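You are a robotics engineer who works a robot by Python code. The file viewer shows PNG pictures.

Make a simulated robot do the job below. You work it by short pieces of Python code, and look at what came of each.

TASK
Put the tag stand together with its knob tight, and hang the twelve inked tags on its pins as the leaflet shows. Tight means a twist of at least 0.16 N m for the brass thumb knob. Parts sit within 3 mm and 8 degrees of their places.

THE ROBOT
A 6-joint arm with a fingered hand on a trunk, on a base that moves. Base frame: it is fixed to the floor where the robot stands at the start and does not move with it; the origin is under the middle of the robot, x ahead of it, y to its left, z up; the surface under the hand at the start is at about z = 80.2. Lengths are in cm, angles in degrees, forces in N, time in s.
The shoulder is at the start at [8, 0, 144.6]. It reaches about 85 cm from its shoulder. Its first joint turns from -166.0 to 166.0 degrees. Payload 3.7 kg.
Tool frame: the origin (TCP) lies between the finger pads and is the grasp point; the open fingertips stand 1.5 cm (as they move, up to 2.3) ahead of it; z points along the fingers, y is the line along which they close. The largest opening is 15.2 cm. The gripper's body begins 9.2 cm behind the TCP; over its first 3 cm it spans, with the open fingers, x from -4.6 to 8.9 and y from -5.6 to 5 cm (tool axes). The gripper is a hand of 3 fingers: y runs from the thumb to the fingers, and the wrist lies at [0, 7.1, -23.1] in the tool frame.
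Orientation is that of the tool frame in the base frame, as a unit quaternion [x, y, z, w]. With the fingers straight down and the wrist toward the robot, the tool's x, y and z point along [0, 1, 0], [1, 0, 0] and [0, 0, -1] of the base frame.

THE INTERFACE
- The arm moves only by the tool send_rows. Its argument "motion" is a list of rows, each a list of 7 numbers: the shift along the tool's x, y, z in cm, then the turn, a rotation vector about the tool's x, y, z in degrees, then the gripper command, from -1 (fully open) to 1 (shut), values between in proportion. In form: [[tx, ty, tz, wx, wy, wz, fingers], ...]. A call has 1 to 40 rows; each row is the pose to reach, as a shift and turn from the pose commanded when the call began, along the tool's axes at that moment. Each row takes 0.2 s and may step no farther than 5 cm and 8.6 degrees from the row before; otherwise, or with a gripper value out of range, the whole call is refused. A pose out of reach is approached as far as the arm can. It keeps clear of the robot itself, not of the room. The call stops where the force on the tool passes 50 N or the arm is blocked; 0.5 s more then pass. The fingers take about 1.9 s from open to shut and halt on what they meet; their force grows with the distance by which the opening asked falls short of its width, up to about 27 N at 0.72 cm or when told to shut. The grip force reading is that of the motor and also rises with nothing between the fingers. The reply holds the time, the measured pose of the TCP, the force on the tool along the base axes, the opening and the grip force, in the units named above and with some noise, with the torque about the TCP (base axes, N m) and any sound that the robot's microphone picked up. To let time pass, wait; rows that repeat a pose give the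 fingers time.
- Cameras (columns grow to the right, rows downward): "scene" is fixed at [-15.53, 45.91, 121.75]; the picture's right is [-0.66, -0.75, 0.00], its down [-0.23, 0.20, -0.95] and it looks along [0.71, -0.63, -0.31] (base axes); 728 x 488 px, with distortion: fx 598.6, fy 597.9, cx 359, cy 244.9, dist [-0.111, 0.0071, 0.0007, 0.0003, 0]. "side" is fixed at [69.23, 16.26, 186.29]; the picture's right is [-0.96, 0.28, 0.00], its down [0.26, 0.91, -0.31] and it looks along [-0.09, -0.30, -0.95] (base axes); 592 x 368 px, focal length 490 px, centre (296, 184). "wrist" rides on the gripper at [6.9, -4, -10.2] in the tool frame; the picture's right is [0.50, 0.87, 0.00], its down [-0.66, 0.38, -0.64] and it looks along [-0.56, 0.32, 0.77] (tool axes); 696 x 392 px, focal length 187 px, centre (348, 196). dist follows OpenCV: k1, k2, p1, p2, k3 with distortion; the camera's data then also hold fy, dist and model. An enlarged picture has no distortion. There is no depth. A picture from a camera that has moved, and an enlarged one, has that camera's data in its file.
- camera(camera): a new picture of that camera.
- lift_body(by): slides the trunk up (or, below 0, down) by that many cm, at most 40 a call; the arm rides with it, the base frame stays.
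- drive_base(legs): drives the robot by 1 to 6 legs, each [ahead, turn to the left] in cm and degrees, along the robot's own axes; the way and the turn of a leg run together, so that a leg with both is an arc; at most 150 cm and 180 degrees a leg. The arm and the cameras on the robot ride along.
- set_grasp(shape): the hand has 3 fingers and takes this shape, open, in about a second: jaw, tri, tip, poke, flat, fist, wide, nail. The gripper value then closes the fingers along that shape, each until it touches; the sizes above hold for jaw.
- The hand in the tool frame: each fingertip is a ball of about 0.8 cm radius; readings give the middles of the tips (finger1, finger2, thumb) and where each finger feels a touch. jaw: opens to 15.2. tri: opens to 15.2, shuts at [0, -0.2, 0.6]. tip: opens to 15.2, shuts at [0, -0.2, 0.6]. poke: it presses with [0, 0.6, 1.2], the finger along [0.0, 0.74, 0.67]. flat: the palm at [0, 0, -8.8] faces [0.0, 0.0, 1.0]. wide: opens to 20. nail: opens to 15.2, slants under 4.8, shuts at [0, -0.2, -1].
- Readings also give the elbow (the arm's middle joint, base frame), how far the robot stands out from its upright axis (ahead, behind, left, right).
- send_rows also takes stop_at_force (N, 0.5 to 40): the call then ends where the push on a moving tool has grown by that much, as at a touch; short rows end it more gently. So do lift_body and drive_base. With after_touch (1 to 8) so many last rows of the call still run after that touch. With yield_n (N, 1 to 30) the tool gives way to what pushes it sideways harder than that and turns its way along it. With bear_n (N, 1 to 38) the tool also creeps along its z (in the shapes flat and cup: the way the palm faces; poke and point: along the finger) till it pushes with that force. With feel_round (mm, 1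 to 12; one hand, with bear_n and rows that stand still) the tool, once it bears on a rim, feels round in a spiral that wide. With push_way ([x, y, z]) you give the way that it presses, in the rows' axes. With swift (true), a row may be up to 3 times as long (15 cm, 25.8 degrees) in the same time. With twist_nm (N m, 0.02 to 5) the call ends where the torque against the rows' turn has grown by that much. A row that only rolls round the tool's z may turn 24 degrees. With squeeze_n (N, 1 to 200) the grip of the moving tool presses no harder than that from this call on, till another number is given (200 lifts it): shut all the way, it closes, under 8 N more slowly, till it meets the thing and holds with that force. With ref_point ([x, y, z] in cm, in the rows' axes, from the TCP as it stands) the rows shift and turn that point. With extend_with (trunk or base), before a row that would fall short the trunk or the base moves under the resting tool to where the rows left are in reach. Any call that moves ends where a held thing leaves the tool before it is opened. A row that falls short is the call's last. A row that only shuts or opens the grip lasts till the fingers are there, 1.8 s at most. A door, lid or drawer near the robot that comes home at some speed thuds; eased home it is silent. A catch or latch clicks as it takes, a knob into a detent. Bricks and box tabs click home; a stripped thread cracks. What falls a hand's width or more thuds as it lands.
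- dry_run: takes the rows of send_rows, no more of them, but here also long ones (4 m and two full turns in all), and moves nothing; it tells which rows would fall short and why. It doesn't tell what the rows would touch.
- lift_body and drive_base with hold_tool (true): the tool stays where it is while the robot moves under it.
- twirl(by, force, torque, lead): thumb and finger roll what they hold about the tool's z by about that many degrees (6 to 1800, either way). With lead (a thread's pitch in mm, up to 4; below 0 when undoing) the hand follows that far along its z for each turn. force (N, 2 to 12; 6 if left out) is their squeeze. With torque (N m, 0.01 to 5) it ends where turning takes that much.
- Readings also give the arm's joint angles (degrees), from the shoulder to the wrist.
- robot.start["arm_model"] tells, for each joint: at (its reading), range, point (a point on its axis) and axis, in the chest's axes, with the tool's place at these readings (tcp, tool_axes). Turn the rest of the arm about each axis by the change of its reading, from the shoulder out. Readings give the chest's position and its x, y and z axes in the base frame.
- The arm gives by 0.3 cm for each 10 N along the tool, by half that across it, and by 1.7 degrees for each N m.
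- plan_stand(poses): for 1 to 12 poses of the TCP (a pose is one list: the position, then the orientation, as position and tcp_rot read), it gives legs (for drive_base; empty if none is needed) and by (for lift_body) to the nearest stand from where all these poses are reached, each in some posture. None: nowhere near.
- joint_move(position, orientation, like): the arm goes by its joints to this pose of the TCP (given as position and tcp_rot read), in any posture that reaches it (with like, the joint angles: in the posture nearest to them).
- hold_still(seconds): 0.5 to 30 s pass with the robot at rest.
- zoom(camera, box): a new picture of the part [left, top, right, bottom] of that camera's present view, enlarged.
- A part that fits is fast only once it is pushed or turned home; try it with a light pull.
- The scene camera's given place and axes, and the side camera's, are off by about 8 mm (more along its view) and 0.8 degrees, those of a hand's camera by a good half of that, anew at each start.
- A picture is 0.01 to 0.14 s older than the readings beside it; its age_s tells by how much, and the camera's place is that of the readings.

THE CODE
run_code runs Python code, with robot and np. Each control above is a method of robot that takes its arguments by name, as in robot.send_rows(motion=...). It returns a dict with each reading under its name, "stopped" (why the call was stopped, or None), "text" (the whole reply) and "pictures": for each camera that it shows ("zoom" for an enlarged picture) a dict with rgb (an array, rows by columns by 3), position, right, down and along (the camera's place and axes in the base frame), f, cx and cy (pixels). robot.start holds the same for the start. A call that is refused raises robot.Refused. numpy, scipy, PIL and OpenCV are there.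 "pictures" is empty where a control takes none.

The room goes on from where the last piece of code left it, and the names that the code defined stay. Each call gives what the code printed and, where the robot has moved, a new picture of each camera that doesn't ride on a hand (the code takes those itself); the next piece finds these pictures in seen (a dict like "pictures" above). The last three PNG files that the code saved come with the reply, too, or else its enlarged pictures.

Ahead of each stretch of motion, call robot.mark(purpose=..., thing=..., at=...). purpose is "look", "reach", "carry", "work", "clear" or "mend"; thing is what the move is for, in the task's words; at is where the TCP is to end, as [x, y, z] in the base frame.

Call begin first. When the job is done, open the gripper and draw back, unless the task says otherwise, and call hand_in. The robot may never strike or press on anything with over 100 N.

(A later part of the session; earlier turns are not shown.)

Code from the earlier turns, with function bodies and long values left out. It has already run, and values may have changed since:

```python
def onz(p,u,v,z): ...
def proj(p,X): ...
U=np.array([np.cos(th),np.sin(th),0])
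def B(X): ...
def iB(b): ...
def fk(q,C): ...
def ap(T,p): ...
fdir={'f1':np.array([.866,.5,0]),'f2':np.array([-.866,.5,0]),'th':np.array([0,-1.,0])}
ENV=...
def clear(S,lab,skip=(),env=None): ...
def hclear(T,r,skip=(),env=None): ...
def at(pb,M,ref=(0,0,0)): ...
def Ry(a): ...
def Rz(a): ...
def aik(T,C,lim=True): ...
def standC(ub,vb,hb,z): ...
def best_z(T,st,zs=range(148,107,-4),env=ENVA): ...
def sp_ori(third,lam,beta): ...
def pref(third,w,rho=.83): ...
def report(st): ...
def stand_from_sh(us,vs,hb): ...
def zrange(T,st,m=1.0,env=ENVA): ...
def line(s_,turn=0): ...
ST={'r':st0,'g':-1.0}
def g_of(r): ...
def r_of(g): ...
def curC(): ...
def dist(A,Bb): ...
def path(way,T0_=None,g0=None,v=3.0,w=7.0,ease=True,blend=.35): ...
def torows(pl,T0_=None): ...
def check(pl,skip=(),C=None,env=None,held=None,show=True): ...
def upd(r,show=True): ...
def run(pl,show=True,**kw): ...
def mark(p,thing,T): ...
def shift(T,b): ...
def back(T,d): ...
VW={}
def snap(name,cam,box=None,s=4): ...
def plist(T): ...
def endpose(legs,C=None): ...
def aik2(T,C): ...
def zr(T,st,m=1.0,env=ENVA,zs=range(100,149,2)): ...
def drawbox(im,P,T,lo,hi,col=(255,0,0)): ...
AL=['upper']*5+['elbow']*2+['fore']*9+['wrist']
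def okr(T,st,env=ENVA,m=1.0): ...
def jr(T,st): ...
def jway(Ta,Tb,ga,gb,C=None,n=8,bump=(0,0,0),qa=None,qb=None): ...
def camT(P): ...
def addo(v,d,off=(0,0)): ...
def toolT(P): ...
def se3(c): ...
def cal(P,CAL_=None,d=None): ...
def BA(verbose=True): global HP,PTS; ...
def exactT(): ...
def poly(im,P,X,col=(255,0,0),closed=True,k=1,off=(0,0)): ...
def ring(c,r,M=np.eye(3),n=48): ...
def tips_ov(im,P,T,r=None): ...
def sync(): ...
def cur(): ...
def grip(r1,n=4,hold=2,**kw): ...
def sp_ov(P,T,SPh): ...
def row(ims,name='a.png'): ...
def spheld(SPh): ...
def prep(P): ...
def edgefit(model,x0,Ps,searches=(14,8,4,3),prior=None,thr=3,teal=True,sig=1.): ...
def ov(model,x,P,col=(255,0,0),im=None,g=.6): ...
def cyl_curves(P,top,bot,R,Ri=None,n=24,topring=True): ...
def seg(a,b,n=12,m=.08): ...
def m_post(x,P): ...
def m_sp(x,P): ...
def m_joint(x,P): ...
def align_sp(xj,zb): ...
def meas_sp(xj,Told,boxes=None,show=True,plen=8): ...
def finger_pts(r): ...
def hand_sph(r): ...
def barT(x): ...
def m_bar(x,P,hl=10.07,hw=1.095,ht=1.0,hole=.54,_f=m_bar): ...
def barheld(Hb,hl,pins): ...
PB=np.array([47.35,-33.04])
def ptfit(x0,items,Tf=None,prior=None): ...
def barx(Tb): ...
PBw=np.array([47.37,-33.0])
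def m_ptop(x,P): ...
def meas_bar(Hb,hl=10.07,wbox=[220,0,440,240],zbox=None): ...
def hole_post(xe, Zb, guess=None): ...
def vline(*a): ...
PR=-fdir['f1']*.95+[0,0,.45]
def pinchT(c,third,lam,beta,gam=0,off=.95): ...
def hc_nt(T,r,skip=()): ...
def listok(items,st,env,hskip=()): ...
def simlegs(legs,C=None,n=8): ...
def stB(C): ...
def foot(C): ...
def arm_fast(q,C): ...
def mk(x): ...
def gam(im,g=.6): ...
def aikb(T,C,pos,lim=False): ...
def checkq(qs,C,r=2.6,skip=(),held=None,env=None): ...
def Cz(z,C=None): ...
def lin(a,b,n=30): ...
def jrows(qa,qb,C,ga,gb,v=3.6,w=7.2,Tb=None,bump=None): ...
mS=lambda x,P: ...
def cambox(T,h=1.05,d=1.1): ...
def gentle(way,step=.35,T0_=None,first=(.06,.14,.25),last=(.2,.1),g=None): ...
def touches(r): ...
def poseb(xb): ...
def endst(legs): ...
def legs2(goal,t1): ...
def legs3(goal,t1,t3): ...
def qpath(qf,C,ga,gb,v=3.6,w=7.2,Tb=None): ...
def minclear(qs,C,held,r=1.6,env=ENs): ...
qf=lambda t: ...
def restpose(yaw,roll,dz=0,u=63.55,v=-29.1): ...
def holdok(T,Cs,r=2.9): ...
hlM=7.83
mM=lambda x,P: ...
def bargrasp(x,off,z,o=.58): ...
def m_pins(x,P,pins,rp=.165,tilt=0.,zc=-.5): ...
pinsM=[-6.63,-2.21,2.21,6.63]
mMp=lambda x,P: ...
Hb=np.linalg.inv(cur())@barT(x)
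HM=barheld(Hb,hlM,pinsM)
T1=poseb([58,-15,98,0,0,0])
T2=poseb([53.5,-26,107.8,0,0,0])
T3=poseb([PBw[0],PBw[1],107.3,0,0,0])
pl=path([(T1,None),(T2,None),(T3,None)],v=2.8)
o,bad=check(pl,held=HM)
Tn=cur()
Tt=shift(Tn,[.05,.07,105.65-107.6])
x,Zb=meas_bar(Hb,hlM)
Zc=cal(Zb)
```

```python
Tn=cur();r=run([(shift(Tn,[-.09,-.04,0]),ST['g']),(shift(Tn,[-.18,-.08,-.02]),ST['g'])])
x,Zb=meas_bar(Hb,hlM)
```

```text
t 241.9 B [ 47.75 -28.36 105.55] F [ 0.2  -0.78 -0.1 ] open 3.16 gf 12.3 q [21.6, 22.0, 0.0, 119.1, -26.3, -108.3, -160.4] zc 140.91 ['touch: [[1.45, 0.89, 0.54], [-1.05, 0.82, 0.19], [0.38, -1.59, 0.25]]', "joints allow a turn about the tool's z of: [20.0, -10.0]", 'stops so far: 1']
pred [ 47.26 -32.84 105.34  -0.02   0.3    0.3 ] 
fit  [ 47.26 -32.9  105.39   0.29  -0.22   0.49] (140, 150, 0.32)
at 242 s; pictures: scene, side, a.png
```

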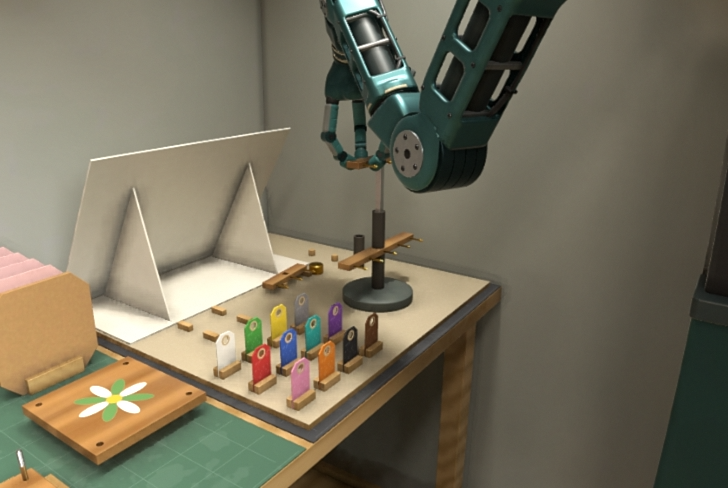

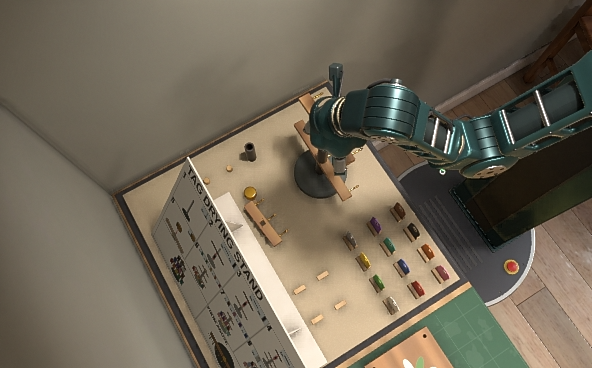

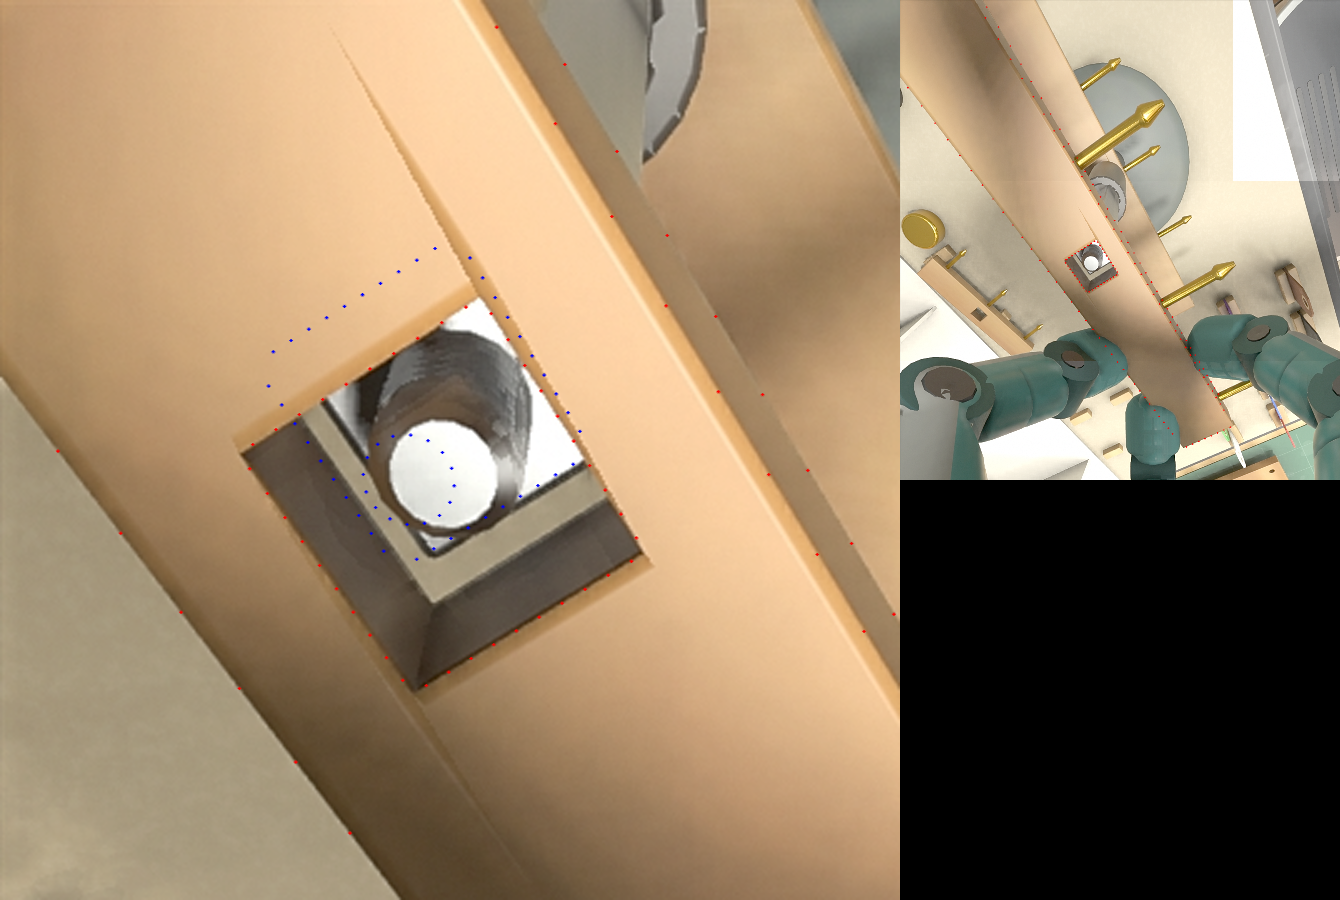

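```python
Tn=cur();g=ST['g']
pl=[(shift(Tn,[0,-.06,-dz]),g) for dz in (.02,.1,.2,.32,.46,.62,.85)]+[(shift(Tn,[0,-.06,-dz]),g) for dz in np.r_[np.arange(1.2,7.7,.48),7.8,8.0,8.15,8.3,8.42]]
r=run(pl,stop_at_force=3);print(barx(cur()@Hb),r['fingertips'])
Cc=snap('C16','scene',[320,160,440,270],6);W=snap('W16','wrist',[220,0,440,240],3)
x0=barx(cur()@Hb);x,info=edgefit(mMp,x0,[W,Cc],searches=(8,5,3,3),prior=[.3]*3+[4]*3);print(x0,x,info)
row([gam(W['rgb'],.8),gam(Cc['rgb'],.8)])
```

```text
t 247.6 B [ 47.98 -28.55  97.1 ] F [-0.22  1.1   2.7 ] open 3.19 gf 12.3 q [21.8, 14.0, 0.0, 109.9, -24.9, -92.7, -153.0] zc 140.85 ['touch: [[1.51, 0.91, 0.4], [-1.09, 0.97, 0.28], [0.37, -1.54, 0.31]]', "joints allow a turn about the tool's z of: [50.0, -20.0]", 'stops so far: 1']
[ 47.26 -32.92  97.06  -0.18   0.25   0.14] [[2.04, 1.06, 0.4], [-1.28, 0.63, 0.17], [-0.08, -1.63, 0.34]]
[ 47.26 -32.92  97.06  -0.18   0.25   0.14] [ 47.28 -32.88  97.12  -0.78   0.17   0.23] (161, 184, 0.52)
at 248 s; pictures: scene, side, a.png
```

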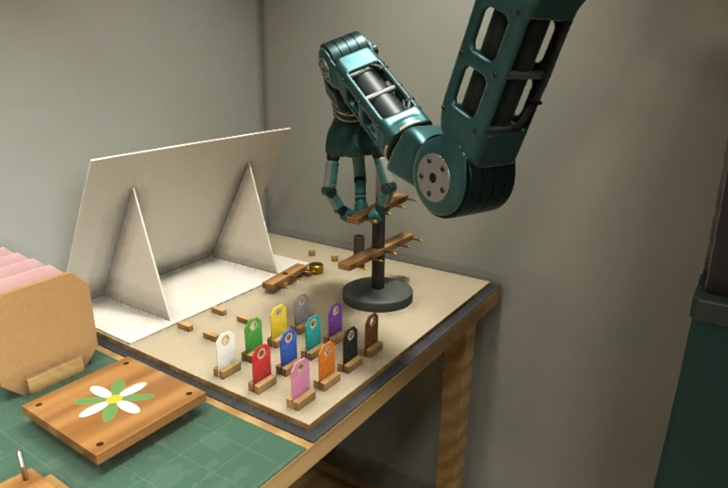

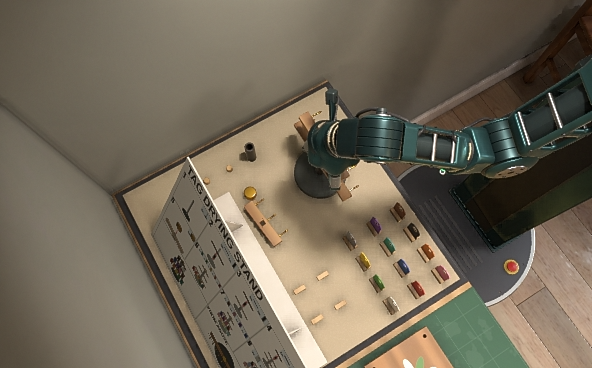

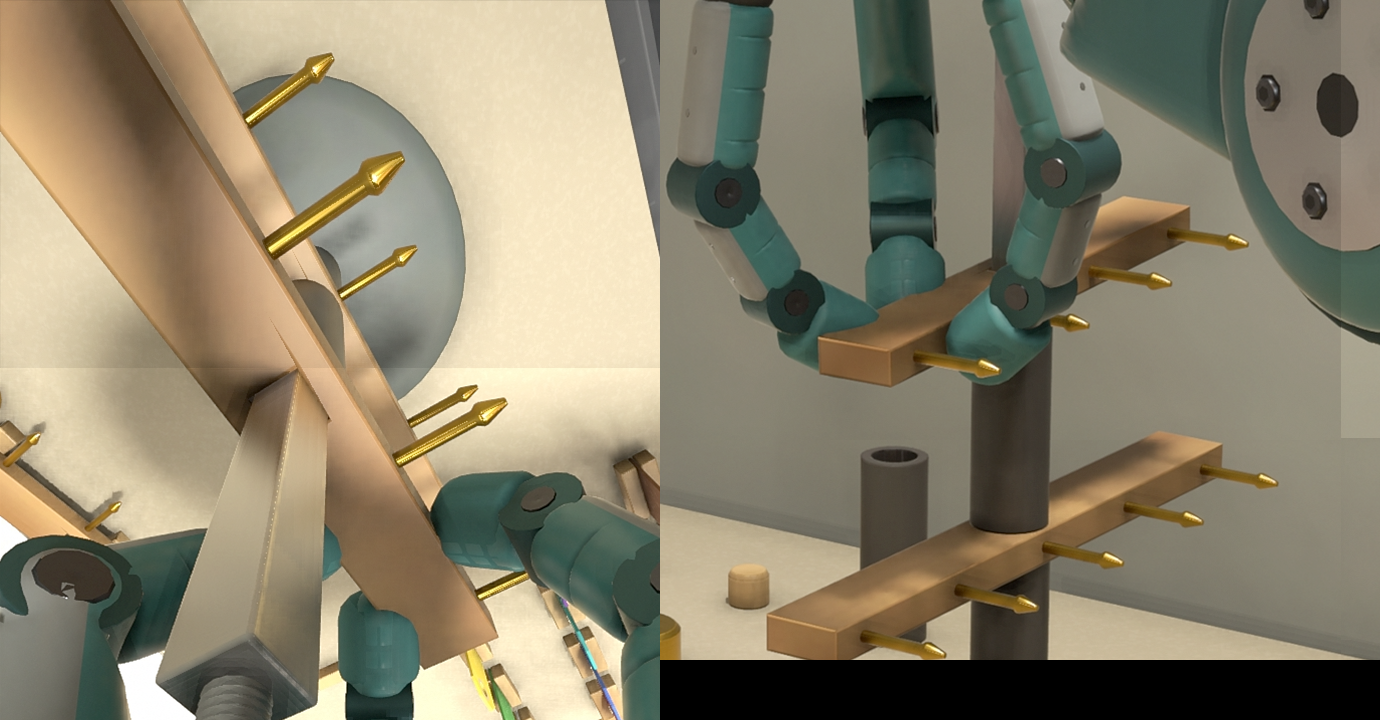

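```python
ENV['barM']=('b',[PB[0],PB[1],96.7],[1.1,7.83,.5])
for i,y in enumerate(pinsM):ENV['pM%d'%i]=('b',[PB[0]-2.36,PB[1]+y,96.7],[1.27,.22,.22])
sp1=np.array(ENV['sp1'][1]);C=curC()
for lam in (105,120,135,150):
  for beta in (24,28):
    Tg=at([*sp1,86.1],sp_ori('f1',lam,beta),PR);q=aik(Tg,C)
    print(lam,beta,None if q is None else q.round(),[hclear(Tg,r_)[0] for r_ in (2.6,3.0)],hclear(Tg,2.8,skip=('sp1',))[:2],None if q is None else clear(arm_fast(q,C)[0],AL)[:2])
```

```text
105 24 None [(0.28, 'barM', 'cam'), (0.28, 'barM', 'cam')] [(0.28, 'barM', 'cam'), (1.99, 'spP', 'cam')] None
105 28 None [(0.45, 'sp1', 'f29'), (0.8, 'sp1', 'f29')] [(0.89, 'barM', 'cam'), (1.44, 'spP', 'cam')] None
120 24 [ 25.  41.  30. -59. -69. -56.] [(0.15, 'barM', 'cam'), (0.15, 'barM', 'cam')] [(0.15, 'barM', 'cam'), (0.86, 'pM0', 'cam')] [(3.19, 'post', 'fore'), (6.99, 'barM', 'fore')]
120 28 [ 24.  38.  34. -62. -69. -53.] [(0.45, 'sp1', 'f29'), (0.8, 'barM', 'cam')] [(0.8, 'barM', 'cam'), (1.32, 'pM0', 'cam')] [(3.37, 'post', 'fore'), (5.76, 'barM', 'fore')]
135 24 [ 28.  31.  50. -55. -59. -75.] [(0.45, 'sp1', 'f29'), (0.58, 'barM', 'cam')] [(0.58, 'barM', 'cam'), (1.52, 'post', 'neck')] [(0.47, 'post', 'fore'), (5.21, 'barM', 'fore')]
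135 28 [ 28.  28.  52. -58. -58. -71.] [(0.45, 'sp1', 'f29'), (0.48, 'barM', 'cam')] [(0.48, 'barM', 'cam'), (0.7, 'post', 'neck')] [(0.74, 'post', 'fore'), (4.11, 'barM', 'fore')]
150 24 [ 33.  26.  59. -46. -47. -94.] [(-0.75, 'post', 'neck'), (-0.75, 'post', 'neck')] [(-0.75, 'post', 'neck'), (0.97, 'barM', 'body')] [(-2.63, 'post', 'fore'), (4.29, 'barM', 'wrist')]
150 28 [ 33.  23.  61. -49. -44. -90.] [(-1.97, 'post', 'neck'), (-1.97, 'post', 'neck')] [(-1.97, 'post', 'neck'), (0.21, 'barM', 'body')] [(-3.12, 'post', 'wrist'), (3.16, 'barM', 'wrist')]
at 248 s; pictures: none, as the robot has not moved
```

```python
res=[]
for third in ('f1','f2','th'):
  PRt=-fdir[third]*.95+[0,0,.45]
  for lam in range(0,360,10):
    for beta in (20,28,34):
        Tg=at([*sp1,86.1],sp_ori(third,lam,beta),PRt);h=hclear(Tg,2.8,skip=('sp1',))[0]
        if h[0]<.9:continue
        zs=[]
        for z in range(121,149,2):
            q=aik(Tg,Cz(z))
            if q is None or q[2]<20 or q[4]>-15 or q[4]<-112:continue
            S,sc=arm_fast(q,Cz(z));a=clear(S,AL)[0][0]
            if a>1.5:zs.append((z,a))
        if zs:res.append((third,lam,beta,h,zs[0][0],zs[-1][0],max(a for z,a in zs)))
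for a in res:print(a)
```

```text
('f1', 90, 20, (1.44, 'barM', 'cam'), 123, 127, 2.14)
('f1', 90, 28, (1.51, 'spP', 'cam'), 125, 127, 2.64)
('f1', 90, 34, (1.29, 'spP', 'cam'), 125, 127, 3.41)
('f1', 100, 28, (1.09, 'spP', 'cam'), 127, 133, 5.04)
('f2', 40, 20, (2.62, 'table', 'f29'), 125, 129, 2.8)
('f2', 50, 20, (2.62, 'table', 'f29'), 127, 133, 3.65)
('f2', 50, 28, (2.12, 'table', 'f29'), 127, 131, 3.73)
('f2', 50, 34, (1.78, 'table', 'f29'), 125, 127, 3.39)
('f2', 60, 20, (2.62, 'table', 'f29'), 129, 137, 3.29)
('f2', 60, 28, (2.12, 'table', 'f29'), 129, 135, 4.87)
('f2', 60, 34, (1.78, 'table', 'f29'), 129, 133, 4.94)
('f2', 70, 20, (2.62, 'table', 'f29'), 129, 141, 2.76)
('f2', 70, 28, (2.12, 'table', 'f29'), 131, 139, 4.05)
('f2', 70, 34, (1.78, 'table', 'f29'), 131, 137, 4.47)
('f2', 80, 28, (2.12, 'table', 'f29'), 131, 143, 2.86)
('f2', 80, 34, (1.78, 'table', 'f29'), 135, 141, 4.08)
('f2', 90, 34, (1.78, 'table', 'f29'), 135, 145, 2.38)
('f2', 140, 20, (2.07, 'barM', 'neck'), 121, 145, 3.05)
('f2', 150, 20, (1.8, 'barM', 'body'), 121, 143, 4.71)
('f2', 160, 20, (1.64, 'barM', 'body'), 121, 141, 2.93)
('th', 50, 20, (2.61, 'table', 'th9'), 127, 127, 1.7)
('th', 60, 28, (2.12, 'table', 'th9'), 129, 129, 2.5)
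('th', 70, 20, (2.61, 'table', 'th9'), 129, 129, 1.77)
('th', 70, 28, (2.12, 'table', 'th9'), 131, 131, 2.07)
('th', 70, 34, (1.78, 'table', 'th9'), 131, 131, 1.82)
('th', 80, 20, (2.61, 'table', 'th9'), 131, 131, 3.11)
('th', 80, 28, (2.12, 'table', 'th9'), 133, 133, 2.16)
('th', 80, 34, (1.78, 'table', 'th9'), 135, 135, 2.96)
('th', 90, 20, (2.61, 'table', 'th9'), 131, 131, 2.15)
('th', 90, 28, (2.12, 'table', 'th9'), 135, 135, 2.41)
('th', 90, 34, (1.78, 'table', 'th9'), 137, 137, 2.47)
('th', 100, 20, (2.61, 'table', 'th9'), 131, 131, 1.63)
('th', 100, 28, (2.12, 'table', 'th9'), 137, 137, 2.9)
('th', 100, 34, (1.78, 'table', 'th9'), 139, 139, 2.34)
('th', 110, 20, (2.61, 'table', 'th9'), 133, 133, 3.12)
('th', 110, 28, (2.12, 'table', 'th9'), 137, 137, 1.98)
('th', 110, 34, (1.78, 'table', 'th9'), 141, 141, 2.46)
('th', 120, 20, (2.61, 'table', 'th9'), 133, 133, 2.73)
('th', 120, 28, (2.12, 'table', 'th9'), 137, 139, 2.9)
('th', 120, 34, (1.78, 'table', 'th9'), 141, 141, 1.58)
('th', 130, 20, (2.61, 'table', 'th9'), 133, 133, 2.55)
('th', 130, 28, (1.78, 'barM', 'body'), 139, 139, 2.55)
('th', 130, 34, (1.05, 'barM', 'body'), 143, 143, 2.28)
('th', 140, 20, (2.25, 'barM', 'body'), 133, 133, 2.51)
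('th', 140, 28, (0.91, 'barM', 'body'), 139, 139, 2.54)
('th', 150, 20, (1.8, 'barM', 'body'), 133, 133, 2.62)
('th', 160, 20, (1.64, 'barM', 'body'), 133, 133, 2.86)
('th', 170, 20, (1.47, 'barM', 'cam'), 131, 133, 3.29)
('th', 210, 28, (1.36, 'wall', 'body'), 127, 131, 1.68)
('th', 220, 20, (1.41, 'wall', 'body'), 129, 129, 3.02)
at 248 s; pictures: none, as the robot has not moved
```

```python
PR2=-fdir['f2']*.95+[0,0,.45]
def vis(cam,pt,q,C,r=1.6):
    # clearance of the sight line from a fixed camera to pt against arm and hand
    o=cal(VW['s0' if cam=='side' else 'c0'])['position'];p=iB(pt);T=fk(q,C)[0]
    S,_=arm_fast(q,C);H,lab=hand_sph(r);H[:,:3]=ap(T,H[:,:3]);S=np.vstack([S,H])
    d=p-o;t=np.clip((S[:,:3]-o)@d/(d@d),0,1);return round(float((np.linalg.norm(S[:,:3]-o-t[:,None]*d,axis=1)-S[:,3]).min()),1)
for beta in (28,32):
  for lam in range(20,200,10):
    out=[]
    for z in (141,144,147.5):
        qs=[aik(at([*PB[:2],zz],sp_ori('f2',lam,beta),PR2),Cz(z)) for zz in (112,109.8,102.3)]
        if all(q is not None for q in qs): out.append((z,qs[0].round().astype(int).tolist(),vis('scene',[*PB[:2],104.5],qs[1],Cz(z)),vis('side',[*PB[:2],104.5],qs[1],Cz(z))))
    if out:print(beta,lam,hclear(at([*PB[:2],102.3],sp_ori('f2',lam,beta),PR2),2.8,skip=('post',))[0],out)
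```

```text
28 20 (2.54, 'barM', 'f29') [(147.5, [16, 36, 80, -65, -114, -136], 3.4, -1.2)]
28 30 (2.4, 'barM', 'f29') [(141, [14, 37, 94, -67, -113, -154], 0.3, -1.5), (144, [14, 35, 92, -66, -111, -149], 2.2, -1.5), (147.5, [14, 32, 88, -64, -109, -143], 3.4, -1.5)]
28 40 (2.23, 'barM', 'f29') [(141, [13, 34, 101, -64, -109, -161], -1.2, -2.7), (144, [13, 31, 99, -62, -107, -156], 0.6, -2.7), (147.5, [13, 28, 96, -61, -104, -150], 2.7, -2.7)]
28 50 (2.07, 'barM', 'f29') [(141, [12, 30, 109, -59, -105, -167], -2.2, -3.3), (144, [12, 27, 107, -58, -102, -162], -0.6, -3.3), (147.5, [12, 24, 103, -57, -99, -157], 1.6, -3.3)]
28 60 (1.93, 'barM', 'f29') [(144, [13, 23, 113, -52, -98, -169], -1.2, -2.7), (147.5, [13, 20, 110, -51, -94, -164], 1.2, -2.7)]
28 100 (1.87, 'barM', 'f29') [(141, [22, 15, 137, -14, -95, 159], 1.9, 0.4), (144, [22, 11, 135, -14, -88, 161], 2.4, 0.4), (147.5, [22, 6, 131, -14, -80, 163], 2.4, 0.4)]
28 110 (1.87, 'barM', 'f29') [(141, [28, 14, 140, -1, -95, 152], 2.3, 0.1), (144, [28, 9, 137, -1, -88, 152], 2.3, 0.1), (147.5, [28, 4, 133, -1, -79, 152], 2.3, 0.1)]
28 120 (1.93, 'barM', 'f29') [(141, [34, 13, 141, 13, -97, 145], 2.2, -0.3), (144, [34, 8, 138, 13, -89, 143], 2.2, -0.3), (147.5, [34, 3, 134, 13, -81, 141], 2.2, -0.3)]
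28 130 (2.07, 'barM', 'f29') [(141, [40, 13, 141, 27, -99, 138], 2.2, -0.7), (144, [40, 9, 138, 27, -92, 135], 2.2, -0.7), (147.5, [40, 4, 134, 27, -84, 131], 2.2, -0.7)]
28 140 (2.15, 'pM2', 'f29') [(141, [46, 15, 138, 40, -102, 132], 2.3, -0.7), (144, [46, 10, 136, 39, -96, 127], 2.3, -0.7), (147.5, [46, 5, 132, 39, -90, 121], 2.3, -0.7)]
28 150 (2.16, 'pM2', 'f29') [(141, [51, 17, 135, 51, -106, 126], 2.5, -0.4), (144, [51, 12, 132, 50, -101, 120], 2.5, -0.4), (147.5, [51, 8, 129, 49, -96, 114], 2.5, -0.4)]
28 160 (2.26, 'pM2', 'f29') [(141, [54, 19, 130, 61, -110, 120], 2.6, -0.2), (144, [54, 15, 128, 59, -107, 114], 2.6, -0.2), (147.5, [54, 11, 124, 58, -103, 107], 2.6, -0.2)]
28 170 (2.44, 'pM2', 'f29') [(144, [56, 18, 122, 67, -113, 108], 2.8, -0.0), (147.5, [56, 14, 119, 65, -110, 101], 2.8, -0.0)]
32 20 (2.27, 'barM', 'f29') [(147.5, [15, 37, 76, -67, -113, -136], 3.2, -1.1)]
32 30 (2.13, 'barM', 'f29') [(141, [13, 38, 91, -70, -112, -154], 0.4, -1.1), (144, [13, 35, 88, -68, -110, -149], 2.3, -1.1), (147.5, [13, 33, 84, -66, -108, -143], 3.2, -1.1)]
32 40 (1.97, 'barM', 'f29') [(141, [12, 34, 99, -67, -108, -161], -1.3, -2.4), (144, [12, 31, 96, -66, -106, -156], 0.5, -2.4), (147.5, [12, 28, 93, -64, -103, -150], 2.6, -2.4)]
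32 50 (1.81, 'barM', 'f29') [(141, [11, 30, 107, -62, -103, -167], -2.5, -3.7), (144, [11, 27, 104, -61, -101, -162], -1.0, -3.7), (147.5, [11, 24, 100, -60, -98, -157], 1.3, -3.7)]
32 60 (1.69, 'barM', 'f29') [(144, [11, 23, 112, -56, -96, -169], -1.7, -2.8), (147.5, [11, 19, 108, -55, -93, -163], 0.7, -2.8)]
32 70 (1.64, 'barM', 'f29') [(147.5, [11, 15, 115, -49, -88, -171], 1.2, -1.5)]
32 100 (1.64, 'barM', 'f29') [(141, [20, 13, 138, -17, -91, 158], 1.9, -0.0), (144, [20, 8, 135, -17, -84, 160], 2.2, -0.0)]
32 110 (1.64, 'barM', 'f29') [(141, [26, 11, 141, -4, -90, 150], 2.1, -0.2), (144, [26, 6, 138, -4, -83, 151], 2.1, -0.2), (147.5, [26, 2, 134, -4, -74, 151], 2.1, -0.2)]
32 120 (1.69, 'barM', 'f29') [(141, [33, 10, 142, 11, -92, 143], 2.1, -0.5), (144, [33, 5, 139, 11, -84, 141], 2.1, -0.5), (147.5, [33, 0, 135, 11, -75, 139], 2.1, -0.5)]
32 130 (1.81, 'barM', 'f29') [(141, [40, 10, 142, 26, -94, 135], 2.1, -0.9), (144, [40, 5, 139, 26, -87, 132], 2.1, -0.9), (147.5, [40, 1, 135, 26, -79, 128], 2.1, -0.9)]
32 140 (1.92, 'pM2', 'f29') [(141, [46, 11, 140, 40, -98, 128], 2.2, -0.7), (144, [46, 7, 137, 39, -92, 123], 2.2, -0.7), (147.5, [46, 2, 133, 39, -85, 118], 2.2, -0.7)]
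32 150 (1.94, 'pM2', 'f29') [(141, [51, 13, 137, 52, -102, 122], 2.3, -0.4), (144, [51, 9, 134, 51, -97, 116], 2.3, -0.4), (147.5, [51, 5, 130, 51, -92, 109], 2.3, -0.4)]
32 160 (2.05, 'pM2', 'f29') [(141, [55, 16, 132, 63, -107, 116], 2.5, -0.3), (144, [55, 12, 129, 61, -104, 110], 2.5, -0.3), (147.5, [55, 8, 125, 59, -100, 103], 2.5, -0.3)]
32 170 (2.25, 'pM2', 'f29') [(141, [58, 20, 126, 71, -112, 111], 2.6, -0.0), (144, [58, 16, 123, 69, -110, 104], 2.6, -0.0), (147.5, [58, 12, 119, 67, -107, 97], 2.6, -0.0)]
at 248 s; pictures: none, as the robot has not moved
```

```python
Tn=cur();gO=g_of(3.0)
Tg=at([*sp1,86.1],sp_ori('f2',78,31),PR2);print(aik(Tg,C),[hclear(Tg,r_)[:2] for r_ in (2.7,3.,3.3)],clear(arm_fast(aik(Tg,C),C)[0],AL)[:2])
wa=shift(Tn,[0,.3,3.2]);wb=at([56,-28.5,101.5],sp_ori('f2',66,14),PR2);wc=at([59.3,-38,97],sp_ori('f2',76,29),PR2);wd=shift(Tg,[0,0,7]);we=shift(Tg,[0,0,3.4])
pl=path([(wa,None),(wb,None),(wc,None),(wd,None),(we,None)],g0=gO);o,bad=check(pl)
for T,g in pl:
    q=aik(T,C);print(B(T[:3,3]),hclear(T,3.0)[:2],clear(arm_fast(q,C)[0],AL)[:1])
```

```text
[  23.54   36.56   35.    -65.11  -36.32 -129.68] [[(0.54, 'sp1', 'f19'), (2.0, 'table', 'f29')], [(0.8, 'sp1', 'f19'), (1.84, 'table', 'f29')], [(1.07, 'sp1', 'f19'), (1.7, 'table', 'f29')]] [(3.71, 'post', 'fore'), (4.87, 'barM', 'fore')]
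rows 13 unreach [] clear [(0.01, 'barM', 'f2', 0), (0.98, 'pM3', 'f1', 0), (1.2, 'post', 'th', 0), (1.3, 'sp1', 'f2', 12), (1.78, 'barM', 'f1', 1)]
  qmin [  12.   15.   51.  -53.  -98. -157.] qmax [  24.   33.  112.  -25.  -42. -145.] maxstep [4. 3. 7. 4. 7. 5.]
[ 47.89 -28.26  98.61] [(0.01, 'barM', 'f29'), (0.98, 'pM3', 'f19')] [(14.69, 'post', 'fore')]
[ 49.1  -28.02 100.53] [(1.78, 'barM', 'f19'), (2.33, 'post', 'th9')] [(15.36, 'pM3', 'elbow')]
[ 52.02 -27.84 101.  ] [(2.28, 'barM', 'f19'), (3.4, 'post', 'f18')] [(15.1, 'pM3', 'elbow')]
[ 54.73 -27.92 101.3 ] [(3.69, 'barM', 'f19'), (4.08, 'post', 'f15')] [(15.11, 'pM3', 'elbow')]
[ 56.62 -29.08 100.9 ] [(4.19, 'post', 'f14'), (4.88, 'barM', 'f19')] [(14.93, 'pM3', 'elbow')]
[ 57.67 -31.33  99.79] [(3.79, 'post', 'f14'), (5.37, 'barM', 'f19')] [(14.34, 'pM3', 'elbow')]
[ 58.52 -33.87  98.51] [(4.25, 'post', 'f14'), (5.69, 'barM', 'f17')] [(13.44, 'post', 'fore')]
[ 59.19 -36.4   97.19] [(5.49, 'post', 'f14'), (5.92, 'barM', 'f17')] [(11.75, 'post', 'fore')]
[ 59.36 -38.93  95.77] [(5.67, 'barM', 'f15'), (6.51, 'leaf', 'palm')] [(9.69, 'post', 'fore')]
[ 59.17 -41.47  94.26] [(4.99, 'barM', 'f14'), (5.61, 'sp1', 'f29')] [(7.39, 'post', 'fore')]
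[ 58.99 -43.45  92.43] [(2.9, 'sp1', 'f29'), (4.74, 'barM', 'f14')] [(5.28, 'post', 'fore')]
[ 58.98 -43.58  90.43] [(1.53, 'sp1', 'f29'), (4.8, 'barM', 'f14')] [(4.47, 'post', 'fore')]
[ 58.98 -43.58  89.4 ] [(1.3, 'sp1', 'f29'), (5.01, 'barM', 'f14')] [(4.19, 'post', 'fore')]
at 248 s; pictures: none, as the robot has not moved
```

```python
mark('clear','middle bar',wa)
r=grip(3.2,n=4,hold=1)
mark('reach','spacer',Tg)
pl=path([(shift(Tn,[0.05,0,1.6]),None),(wa,None),(wb,None),(wc,None),(wd,g_of(3.0)),(we,None)]);o,bad=check(pl)
r=run(pl)
W=snap('W17','wrist',[280,110,420,260],5);Cc=snap('C17','scene',[320,200,400,290],6);S=snap('S17','side',[220,110,300,190],6)
x0=np.r_[iB([*sp1,87.05]),iB([*sp1,80.9]),1.09,.75]
xsp,info=edgefit(m_sp,x0,[W,Cc,S],searches=(10,6,3,3),prior=[.3]*6+[.02,.02]);print(B(xsp[:3]),B(xsp[3:6]),xsp[6:],info)
row([ov(m_sp,xsp,P) for P in (W,Cc,S)])
```

```text
t 249.7 B [ 47.95 -28.55  97.01] F [-0.42 -0.4  -0.1 ] open 4.75 gf 0.0 q [21.9, 14.0, 0.0, 109.8, -24.8, -92.6, -153.0] zc 140.85 ['mean force: [-0.17, 0.83, 0.66]', "joints allow a turn about the tool's z of: [50.0, -20.0]", 'stops so far: 1']
  tips [[2.85, 1.55, 0.6], [-2.79, 1.57, 0.61], [-0.04, -3.1, 0.56]] r [3.24 3.2  3.1 ]
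rows 13 unreach [] clear [(0.1, 'barM', 'f2', 0), (1.05, 'pM3', 'f1', 0), (1.1, 'spP', 'th', 0), (1.3, 'sp1', 'f2', 12), (1.85, 'barM', 'f1', 1)]
  qmin [  12.   15.   51.  -53.  -98. -157.] qmax [  24.   32.  112.  -25.  -42. -145.] maxstep [4. 3. 7. 4. 7. 5.]
t 252.7 B [ 58.95 -43.57  89.65] F [ 0.08  0.29 -0.7 ] open 4.24 gf 0.1 q [23.5, 31.9, 0.0, 52.1, -52.5, -42.9, -145.9] zc 140.85 ["joints allow a turn about the tool's z of: [30.0, -10.0]", 'stops so far: 1']
code41:39: RuntimeWarning: invalid value encountered in arccos
  ph=np.arccos(R/d);out=[]
code41:22: RuntimeWarning: invalid value encountered in cast
  if teal: ok&=P['teal'][np.clip(tg[:,1].astype(int),0,H-1),np.clip(tg[:,0].astype(int),0,W_-1)]==0
[ 58.79 -44.51  87.12] [ 58.77 -44.43  80.92] [1.08 0.74] (100, 107, 0.46)
Traceback (most recent call last):
  File "code123", line 9, in <module>
    row([ov(m_sp,xsp,P) for P in (W,Cc,S)])
         ~~^^^^^^^^^^^^
  File "code41", line 35, in ov
    for p in proj(Pc,c):cv2.circle(im,(int(p[0]*16),int(p[1]*16)),16,col,-1,cv2.LINE_AA,4)
                                       ~~~^^^^^^^^^
ValueError: cannot convert float NaN to integer
at 253 s; pictures: scene, side, 826_zoom.png, 828_zoom.png, 829_zoom.png
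```

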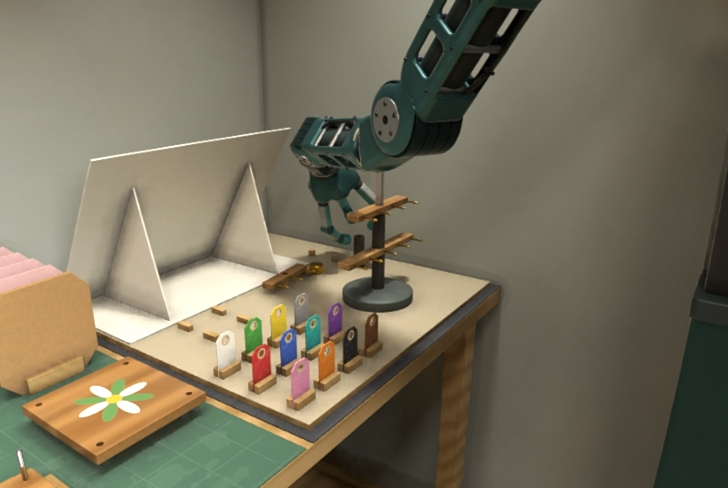

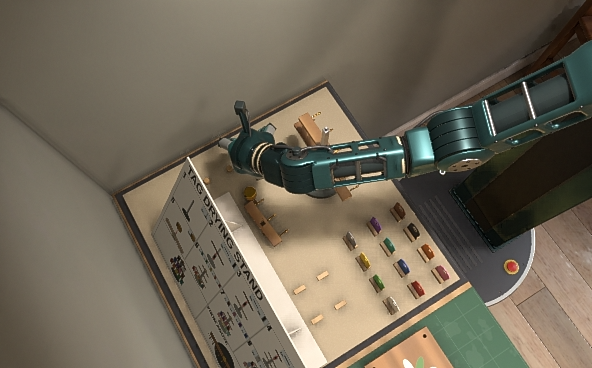

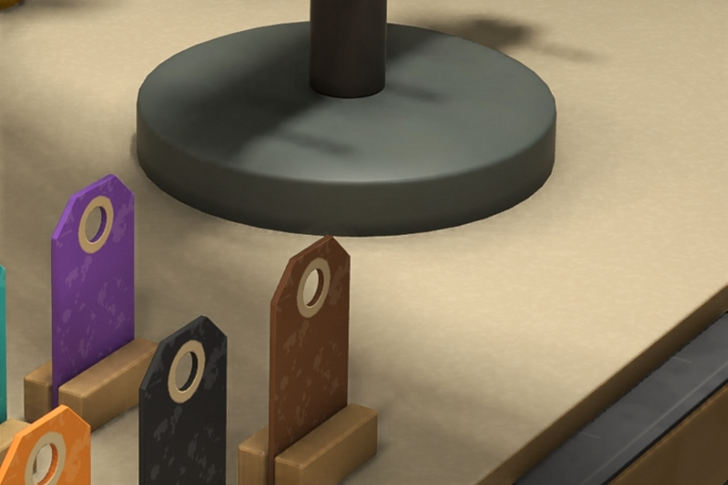

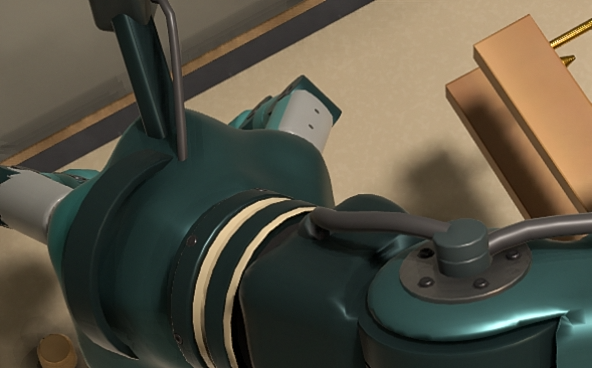

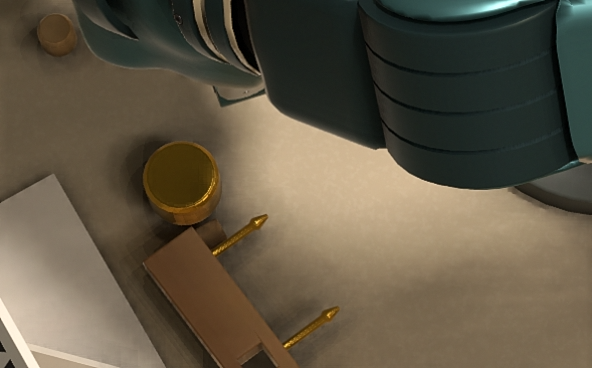

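```python
def m_bore(x,P,ro=1.08,ri=.75,bottom=True):
    if P['cam']!='wrist':return m_sp(np.r_[x[:6],ro,ri],P)
    a=x[:3]-x[3:6];a=a/np.linalg.norm(a);e1=np.cross(a,U);e1/=np.linalg.norm(e1);e2=np.cross(a,e1);t=np.linspace(0,2*np.pi,48,endpoint=False)[:,None];c=np.cos(t)*e1+np.sin(t)*e2
    return [x[:3]+ro*c,x[:3]+ri*c]+([x[3:6]+ri*c] if bottom else [])
mb=lambda x,P:m_bore(np.r_[iB([x[0],x[1],x[2]]),iB([x[0],x[1],x[2]-6.2])],P,bottom=False)
xs,info=edgefit(mb,[*sp1,87.1],[W,Cc],searches=(10,6,3,3),prior=[.3]*3);print(xs,info)
row([ov(mb,xs,P) for P in (W,Cc)])
```

```text
[ 58.7  -44.42  87.16] (114, 122, 0.7)
at 253 s; pictures: a.png
```

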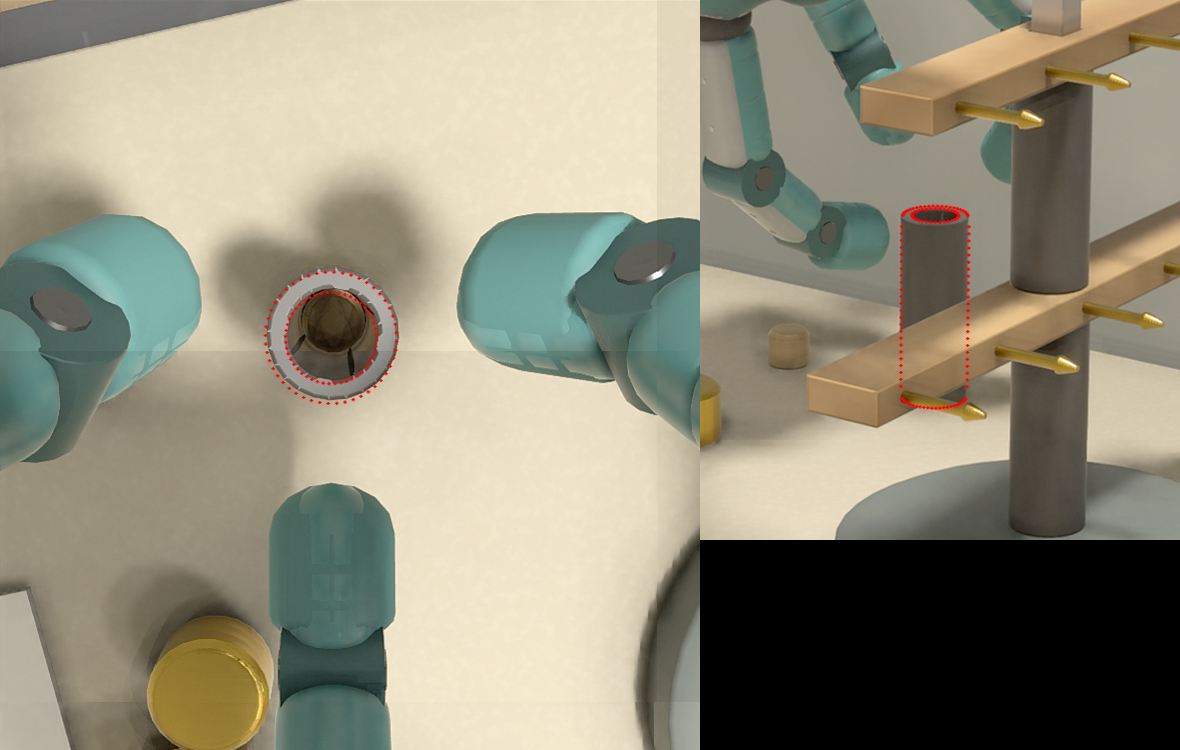

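```python
sp1=np.array([58.72,-44.48]);Tg=at([*sp1,86.15],sp_ori('f2',78,31),PR2)
pl=gentle([shift(Tg,[0,0,2]),Tg],step=.5);o,bad=check(pl)
r=run(pl,stop_at_force=3);print(dist(cur(),Tg))
if not r['stopped']:
    r=grip(.9,n=9,hold=3,squeeze_n=12);touches(r)
W=snap('W18','wrist',[280,110,420,260],5);Cc=snap('C18','scene',[320,200,400,290],6)
mb6=lambda x,P:m_bore(x,P,bottom=False)
x0=np.r_[iB([*sp1,87.15]),iB([*sp1,80.95])]
xsp,info=edgefit(mb6,x0,[W,Cc],searches=(10,6,3,3),prior=[.3]*6);print(B(xsp[:3]),B(xsp[3:6]),info)
row([ov(mb6,xsp,P) for P in (W,Cc)])
```

```text
rows 11 unreach [] clear [(0.7, 'sp1', 'th', 7), (1.42, 'sp1', 'f2', 3), (1.89, 'table', 'f2', 10), (2.56, 'knob', 'f2', 10), (3.78, 'post', 'fore', 10)]
  qmin [  23.   32.   36.  -64.  -43. -146.] qmax [  23.   36.   52.  -52.  -37. -131.] maxstep [0. 1. 2. 2. 1. 3.]
t 255.3 B [ 58.83 -43.5   86.03] F [ 0.75 -1.03  0.5 ] open 4.24 gf 0.0 q [23.3, 35.9, 0.0, 36.4, -64.8, -37.1, -130.4] zc 140.85 ["joints allow a turn about the tool's z of: [10.0, -20.0]", 'stops so far: 1']
(np.float64(0.11803067610764083), np.float64(0.3143609990249166))
t 258.4 B [ 58.81 -43.46  86.06] F [ 0.6  -0.47  0.6 ] open 2.46 gf 8.4 q [23.3, 35.8, 0.0, 36.5, -64.7, -37.1, -130.6] zc 140.85 ['mean force: [-0.04, 0.01, 0.4]', 'touch: [[1.4, 0.39, 0.54], [-0.39, 0.41, 0.66], [0.22, -1.33, 0.52]]', "joints allow a turn about the tool's z of: [10.0, -20.0]", 'stops so far: 1']
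  tips [[1.64, 0.92, 0.44], [-0.9, 0.44, 0.15], [-0.05, -1.83, 0.51]] r [1.88 1.   1.83]
touch world [[57.57, -44.37, 86.11], [58.69, -43.31, 85.19], [59.63, -44.66, 86.04]]
[ 58.71 -44.42  87.09] [ 58.53 -44.3   80.94] (69, 84, 0.63)
at 258 s; pictures: scene, side, a.png
```

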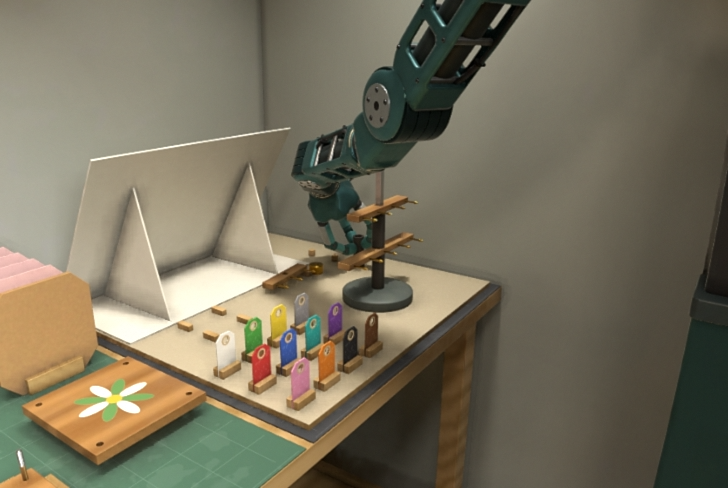

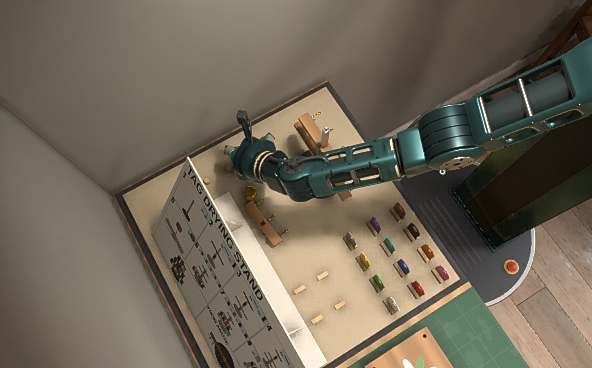

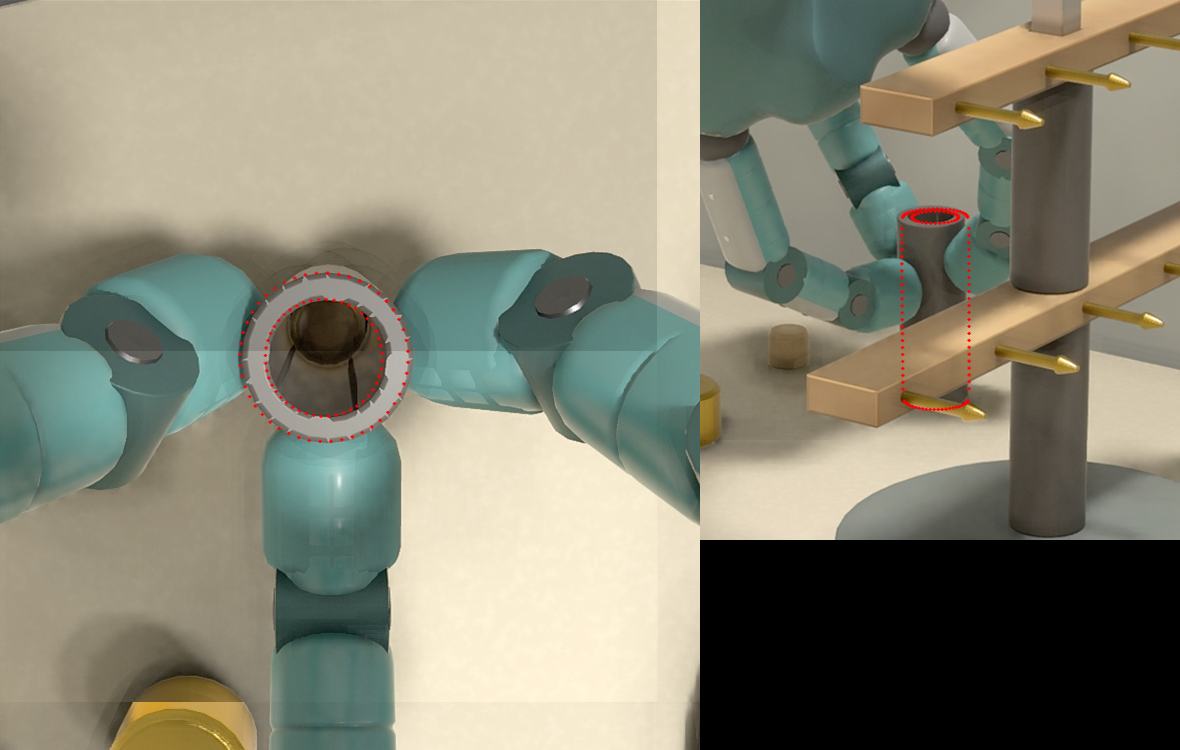

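```python
Tn=cur();SPh=ap(np.linalg.inv(Tn),np.array([iB([58.71,-44.44,87.12]),iB([58.71,-44.47,80.92])]))
mark('carry','spacer',at([*PB[:2],102.4],sp_ori('f2',45,31),PR2))
r=upd(robot.lift_body(by=5.2,stop_at_force=5));print(r['fingertips'])
W=snap('W19','wrist',[300,130,400,230],6);Cc=snap('C19','scene',[330,185,400,275],6)
x0=ap(cur(),SPh).ravel()
xsp,info=edgefit(m_bore,x0,[W,Cc],searches=(10,6,3,3),prior=[.3]*6);print(B(x0[:3]),B(x0[3:]),B(xsp[:3]),B(xsp[3:6]),info)
row([ov(m_bore,xsp,P) for P in (W,Cc)])
```

```text
t 262.5 B [ 58.8  -43.57  91.22] F [ 0.64  0.45 -0.7 ] open 2.43 gf 11.1 q [23.4, 35.8, 0.0, 36.7, -64.5, -37.1, -130.8] zc 145.92 ['touch: [[1.28, 0.37, 0.53], [-0.22, 0.32, 0.58], [0.18, -1.37, 0.49]]', 'stops so far: 1']
[[1.64, 0.92, 0.44], [-0.86, 0.47, 0.07], [-0.05, -1.83, 0.51]]
[ 58.79 -44.38  92.24] [ 58.8  -44.41  86.04] [ 58.75 -44.31  92.28] [ 58.58 -44.45  86.13] (136, 139, 0.44)
at 262 s; pictures: scene, side, a.png
```

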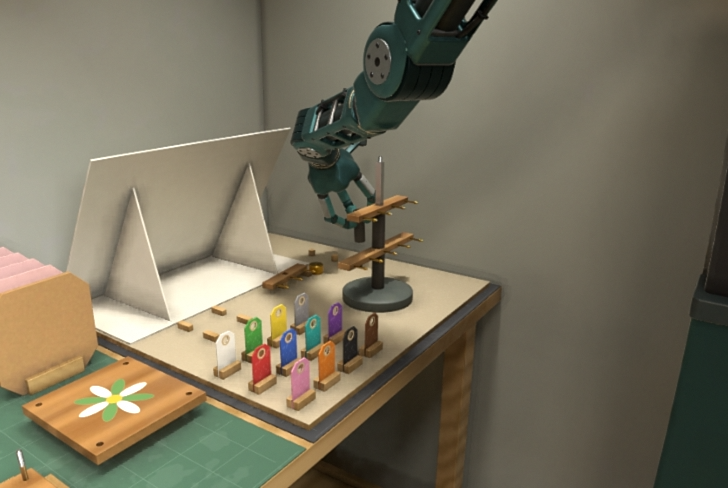

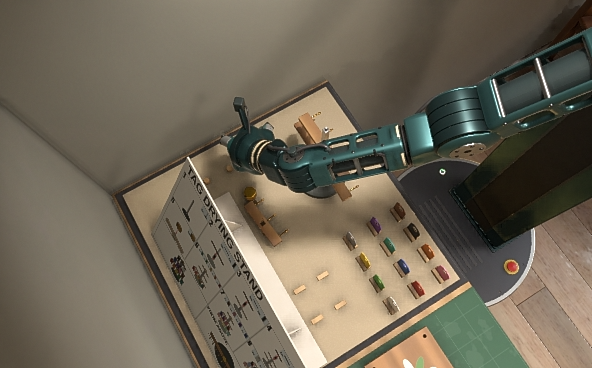

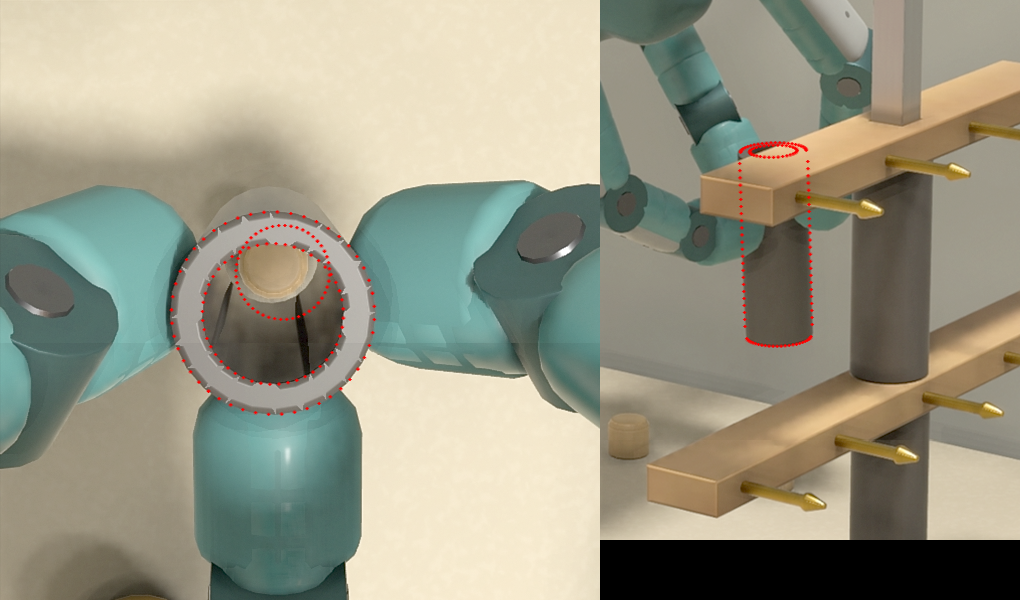

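```python
def m_bore(x,P,ro=1.08,ri=.75,bottom=True):
    if P['cam']!='wrist':return m_sp(np.r_[x[:6],ro,ri],P)
    a=x[:3]-x[3:6];a=a/np.linalg.norm(a);e1=np.cross(a,U);e1/=np.linalg.norm(e1);e2=np.cross(a,e1);t=np.linspace(0,2*np.pi,48,endpoint=False)[:,None];c=np.cos(t)*e1+np.sin(t)*e2
    out=[x[:3]+ro*c,x[:3]+ri*c]
    if bottom:
        if 'bm' not in P:
            ct=proj(P,x[:3][None])[0];Ro=np.linalg.norm(proj(P,out[0])-ct,axis=1).mean();Ri=np.linalg.norm(proj(P,out[1])-ct,axis=1).mean()
            mi=np.linalg.norm(proj(P,x[3:6]+ri*c)-ct,axis=1)<Ri-7;mo=np.linalg.norm(proj(P,x[3:6]+ro*c)-ct,axis=1)>Ro+7
            def arc(m):
                if m.all():return np.arange(48)
                k=np.where(~m)[0][0];ix=(np.arange(48)+k)%48;return ix[m[ix]]
            P['bm']=(arc(mi),arc(mo))
        if len(P['bm'][0])>2:out.append(x[3:6]+ri*c[P['bm'][0]])
        if len(P['bm'][1])>2:out.append(x[3:6]+ro*c[P['bm'][1]])
    return out
Wc=cal(W);x0=np.r_[xsp[:3],onz(Wc,273,256,86.1)];print(B(x0[3:]))
xsp,info=edgefit(m_bore,x0,[W,Cc],searches=(5,3,3),prior=[.3]*6);a=B(xsp[:3]-xsp[3:]);print(B(xsp[:3]),B(xsp[3:6]),info,'tilt',np.degrees(a[:2]/a[2]),np.linalg.norm(a))
row([ov(m_bore,xsp,P) for P in (W,Cc)])
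```

```text
[ 58.67 -44.73  86.1 ]
[ 58.75 -44.31  92.28] [ 58.72 -44.74  86.07] (153, 157, 0.58) tilt [0.29 4.05] 6.219295554555957
at 262 s; pictures: a.png
```

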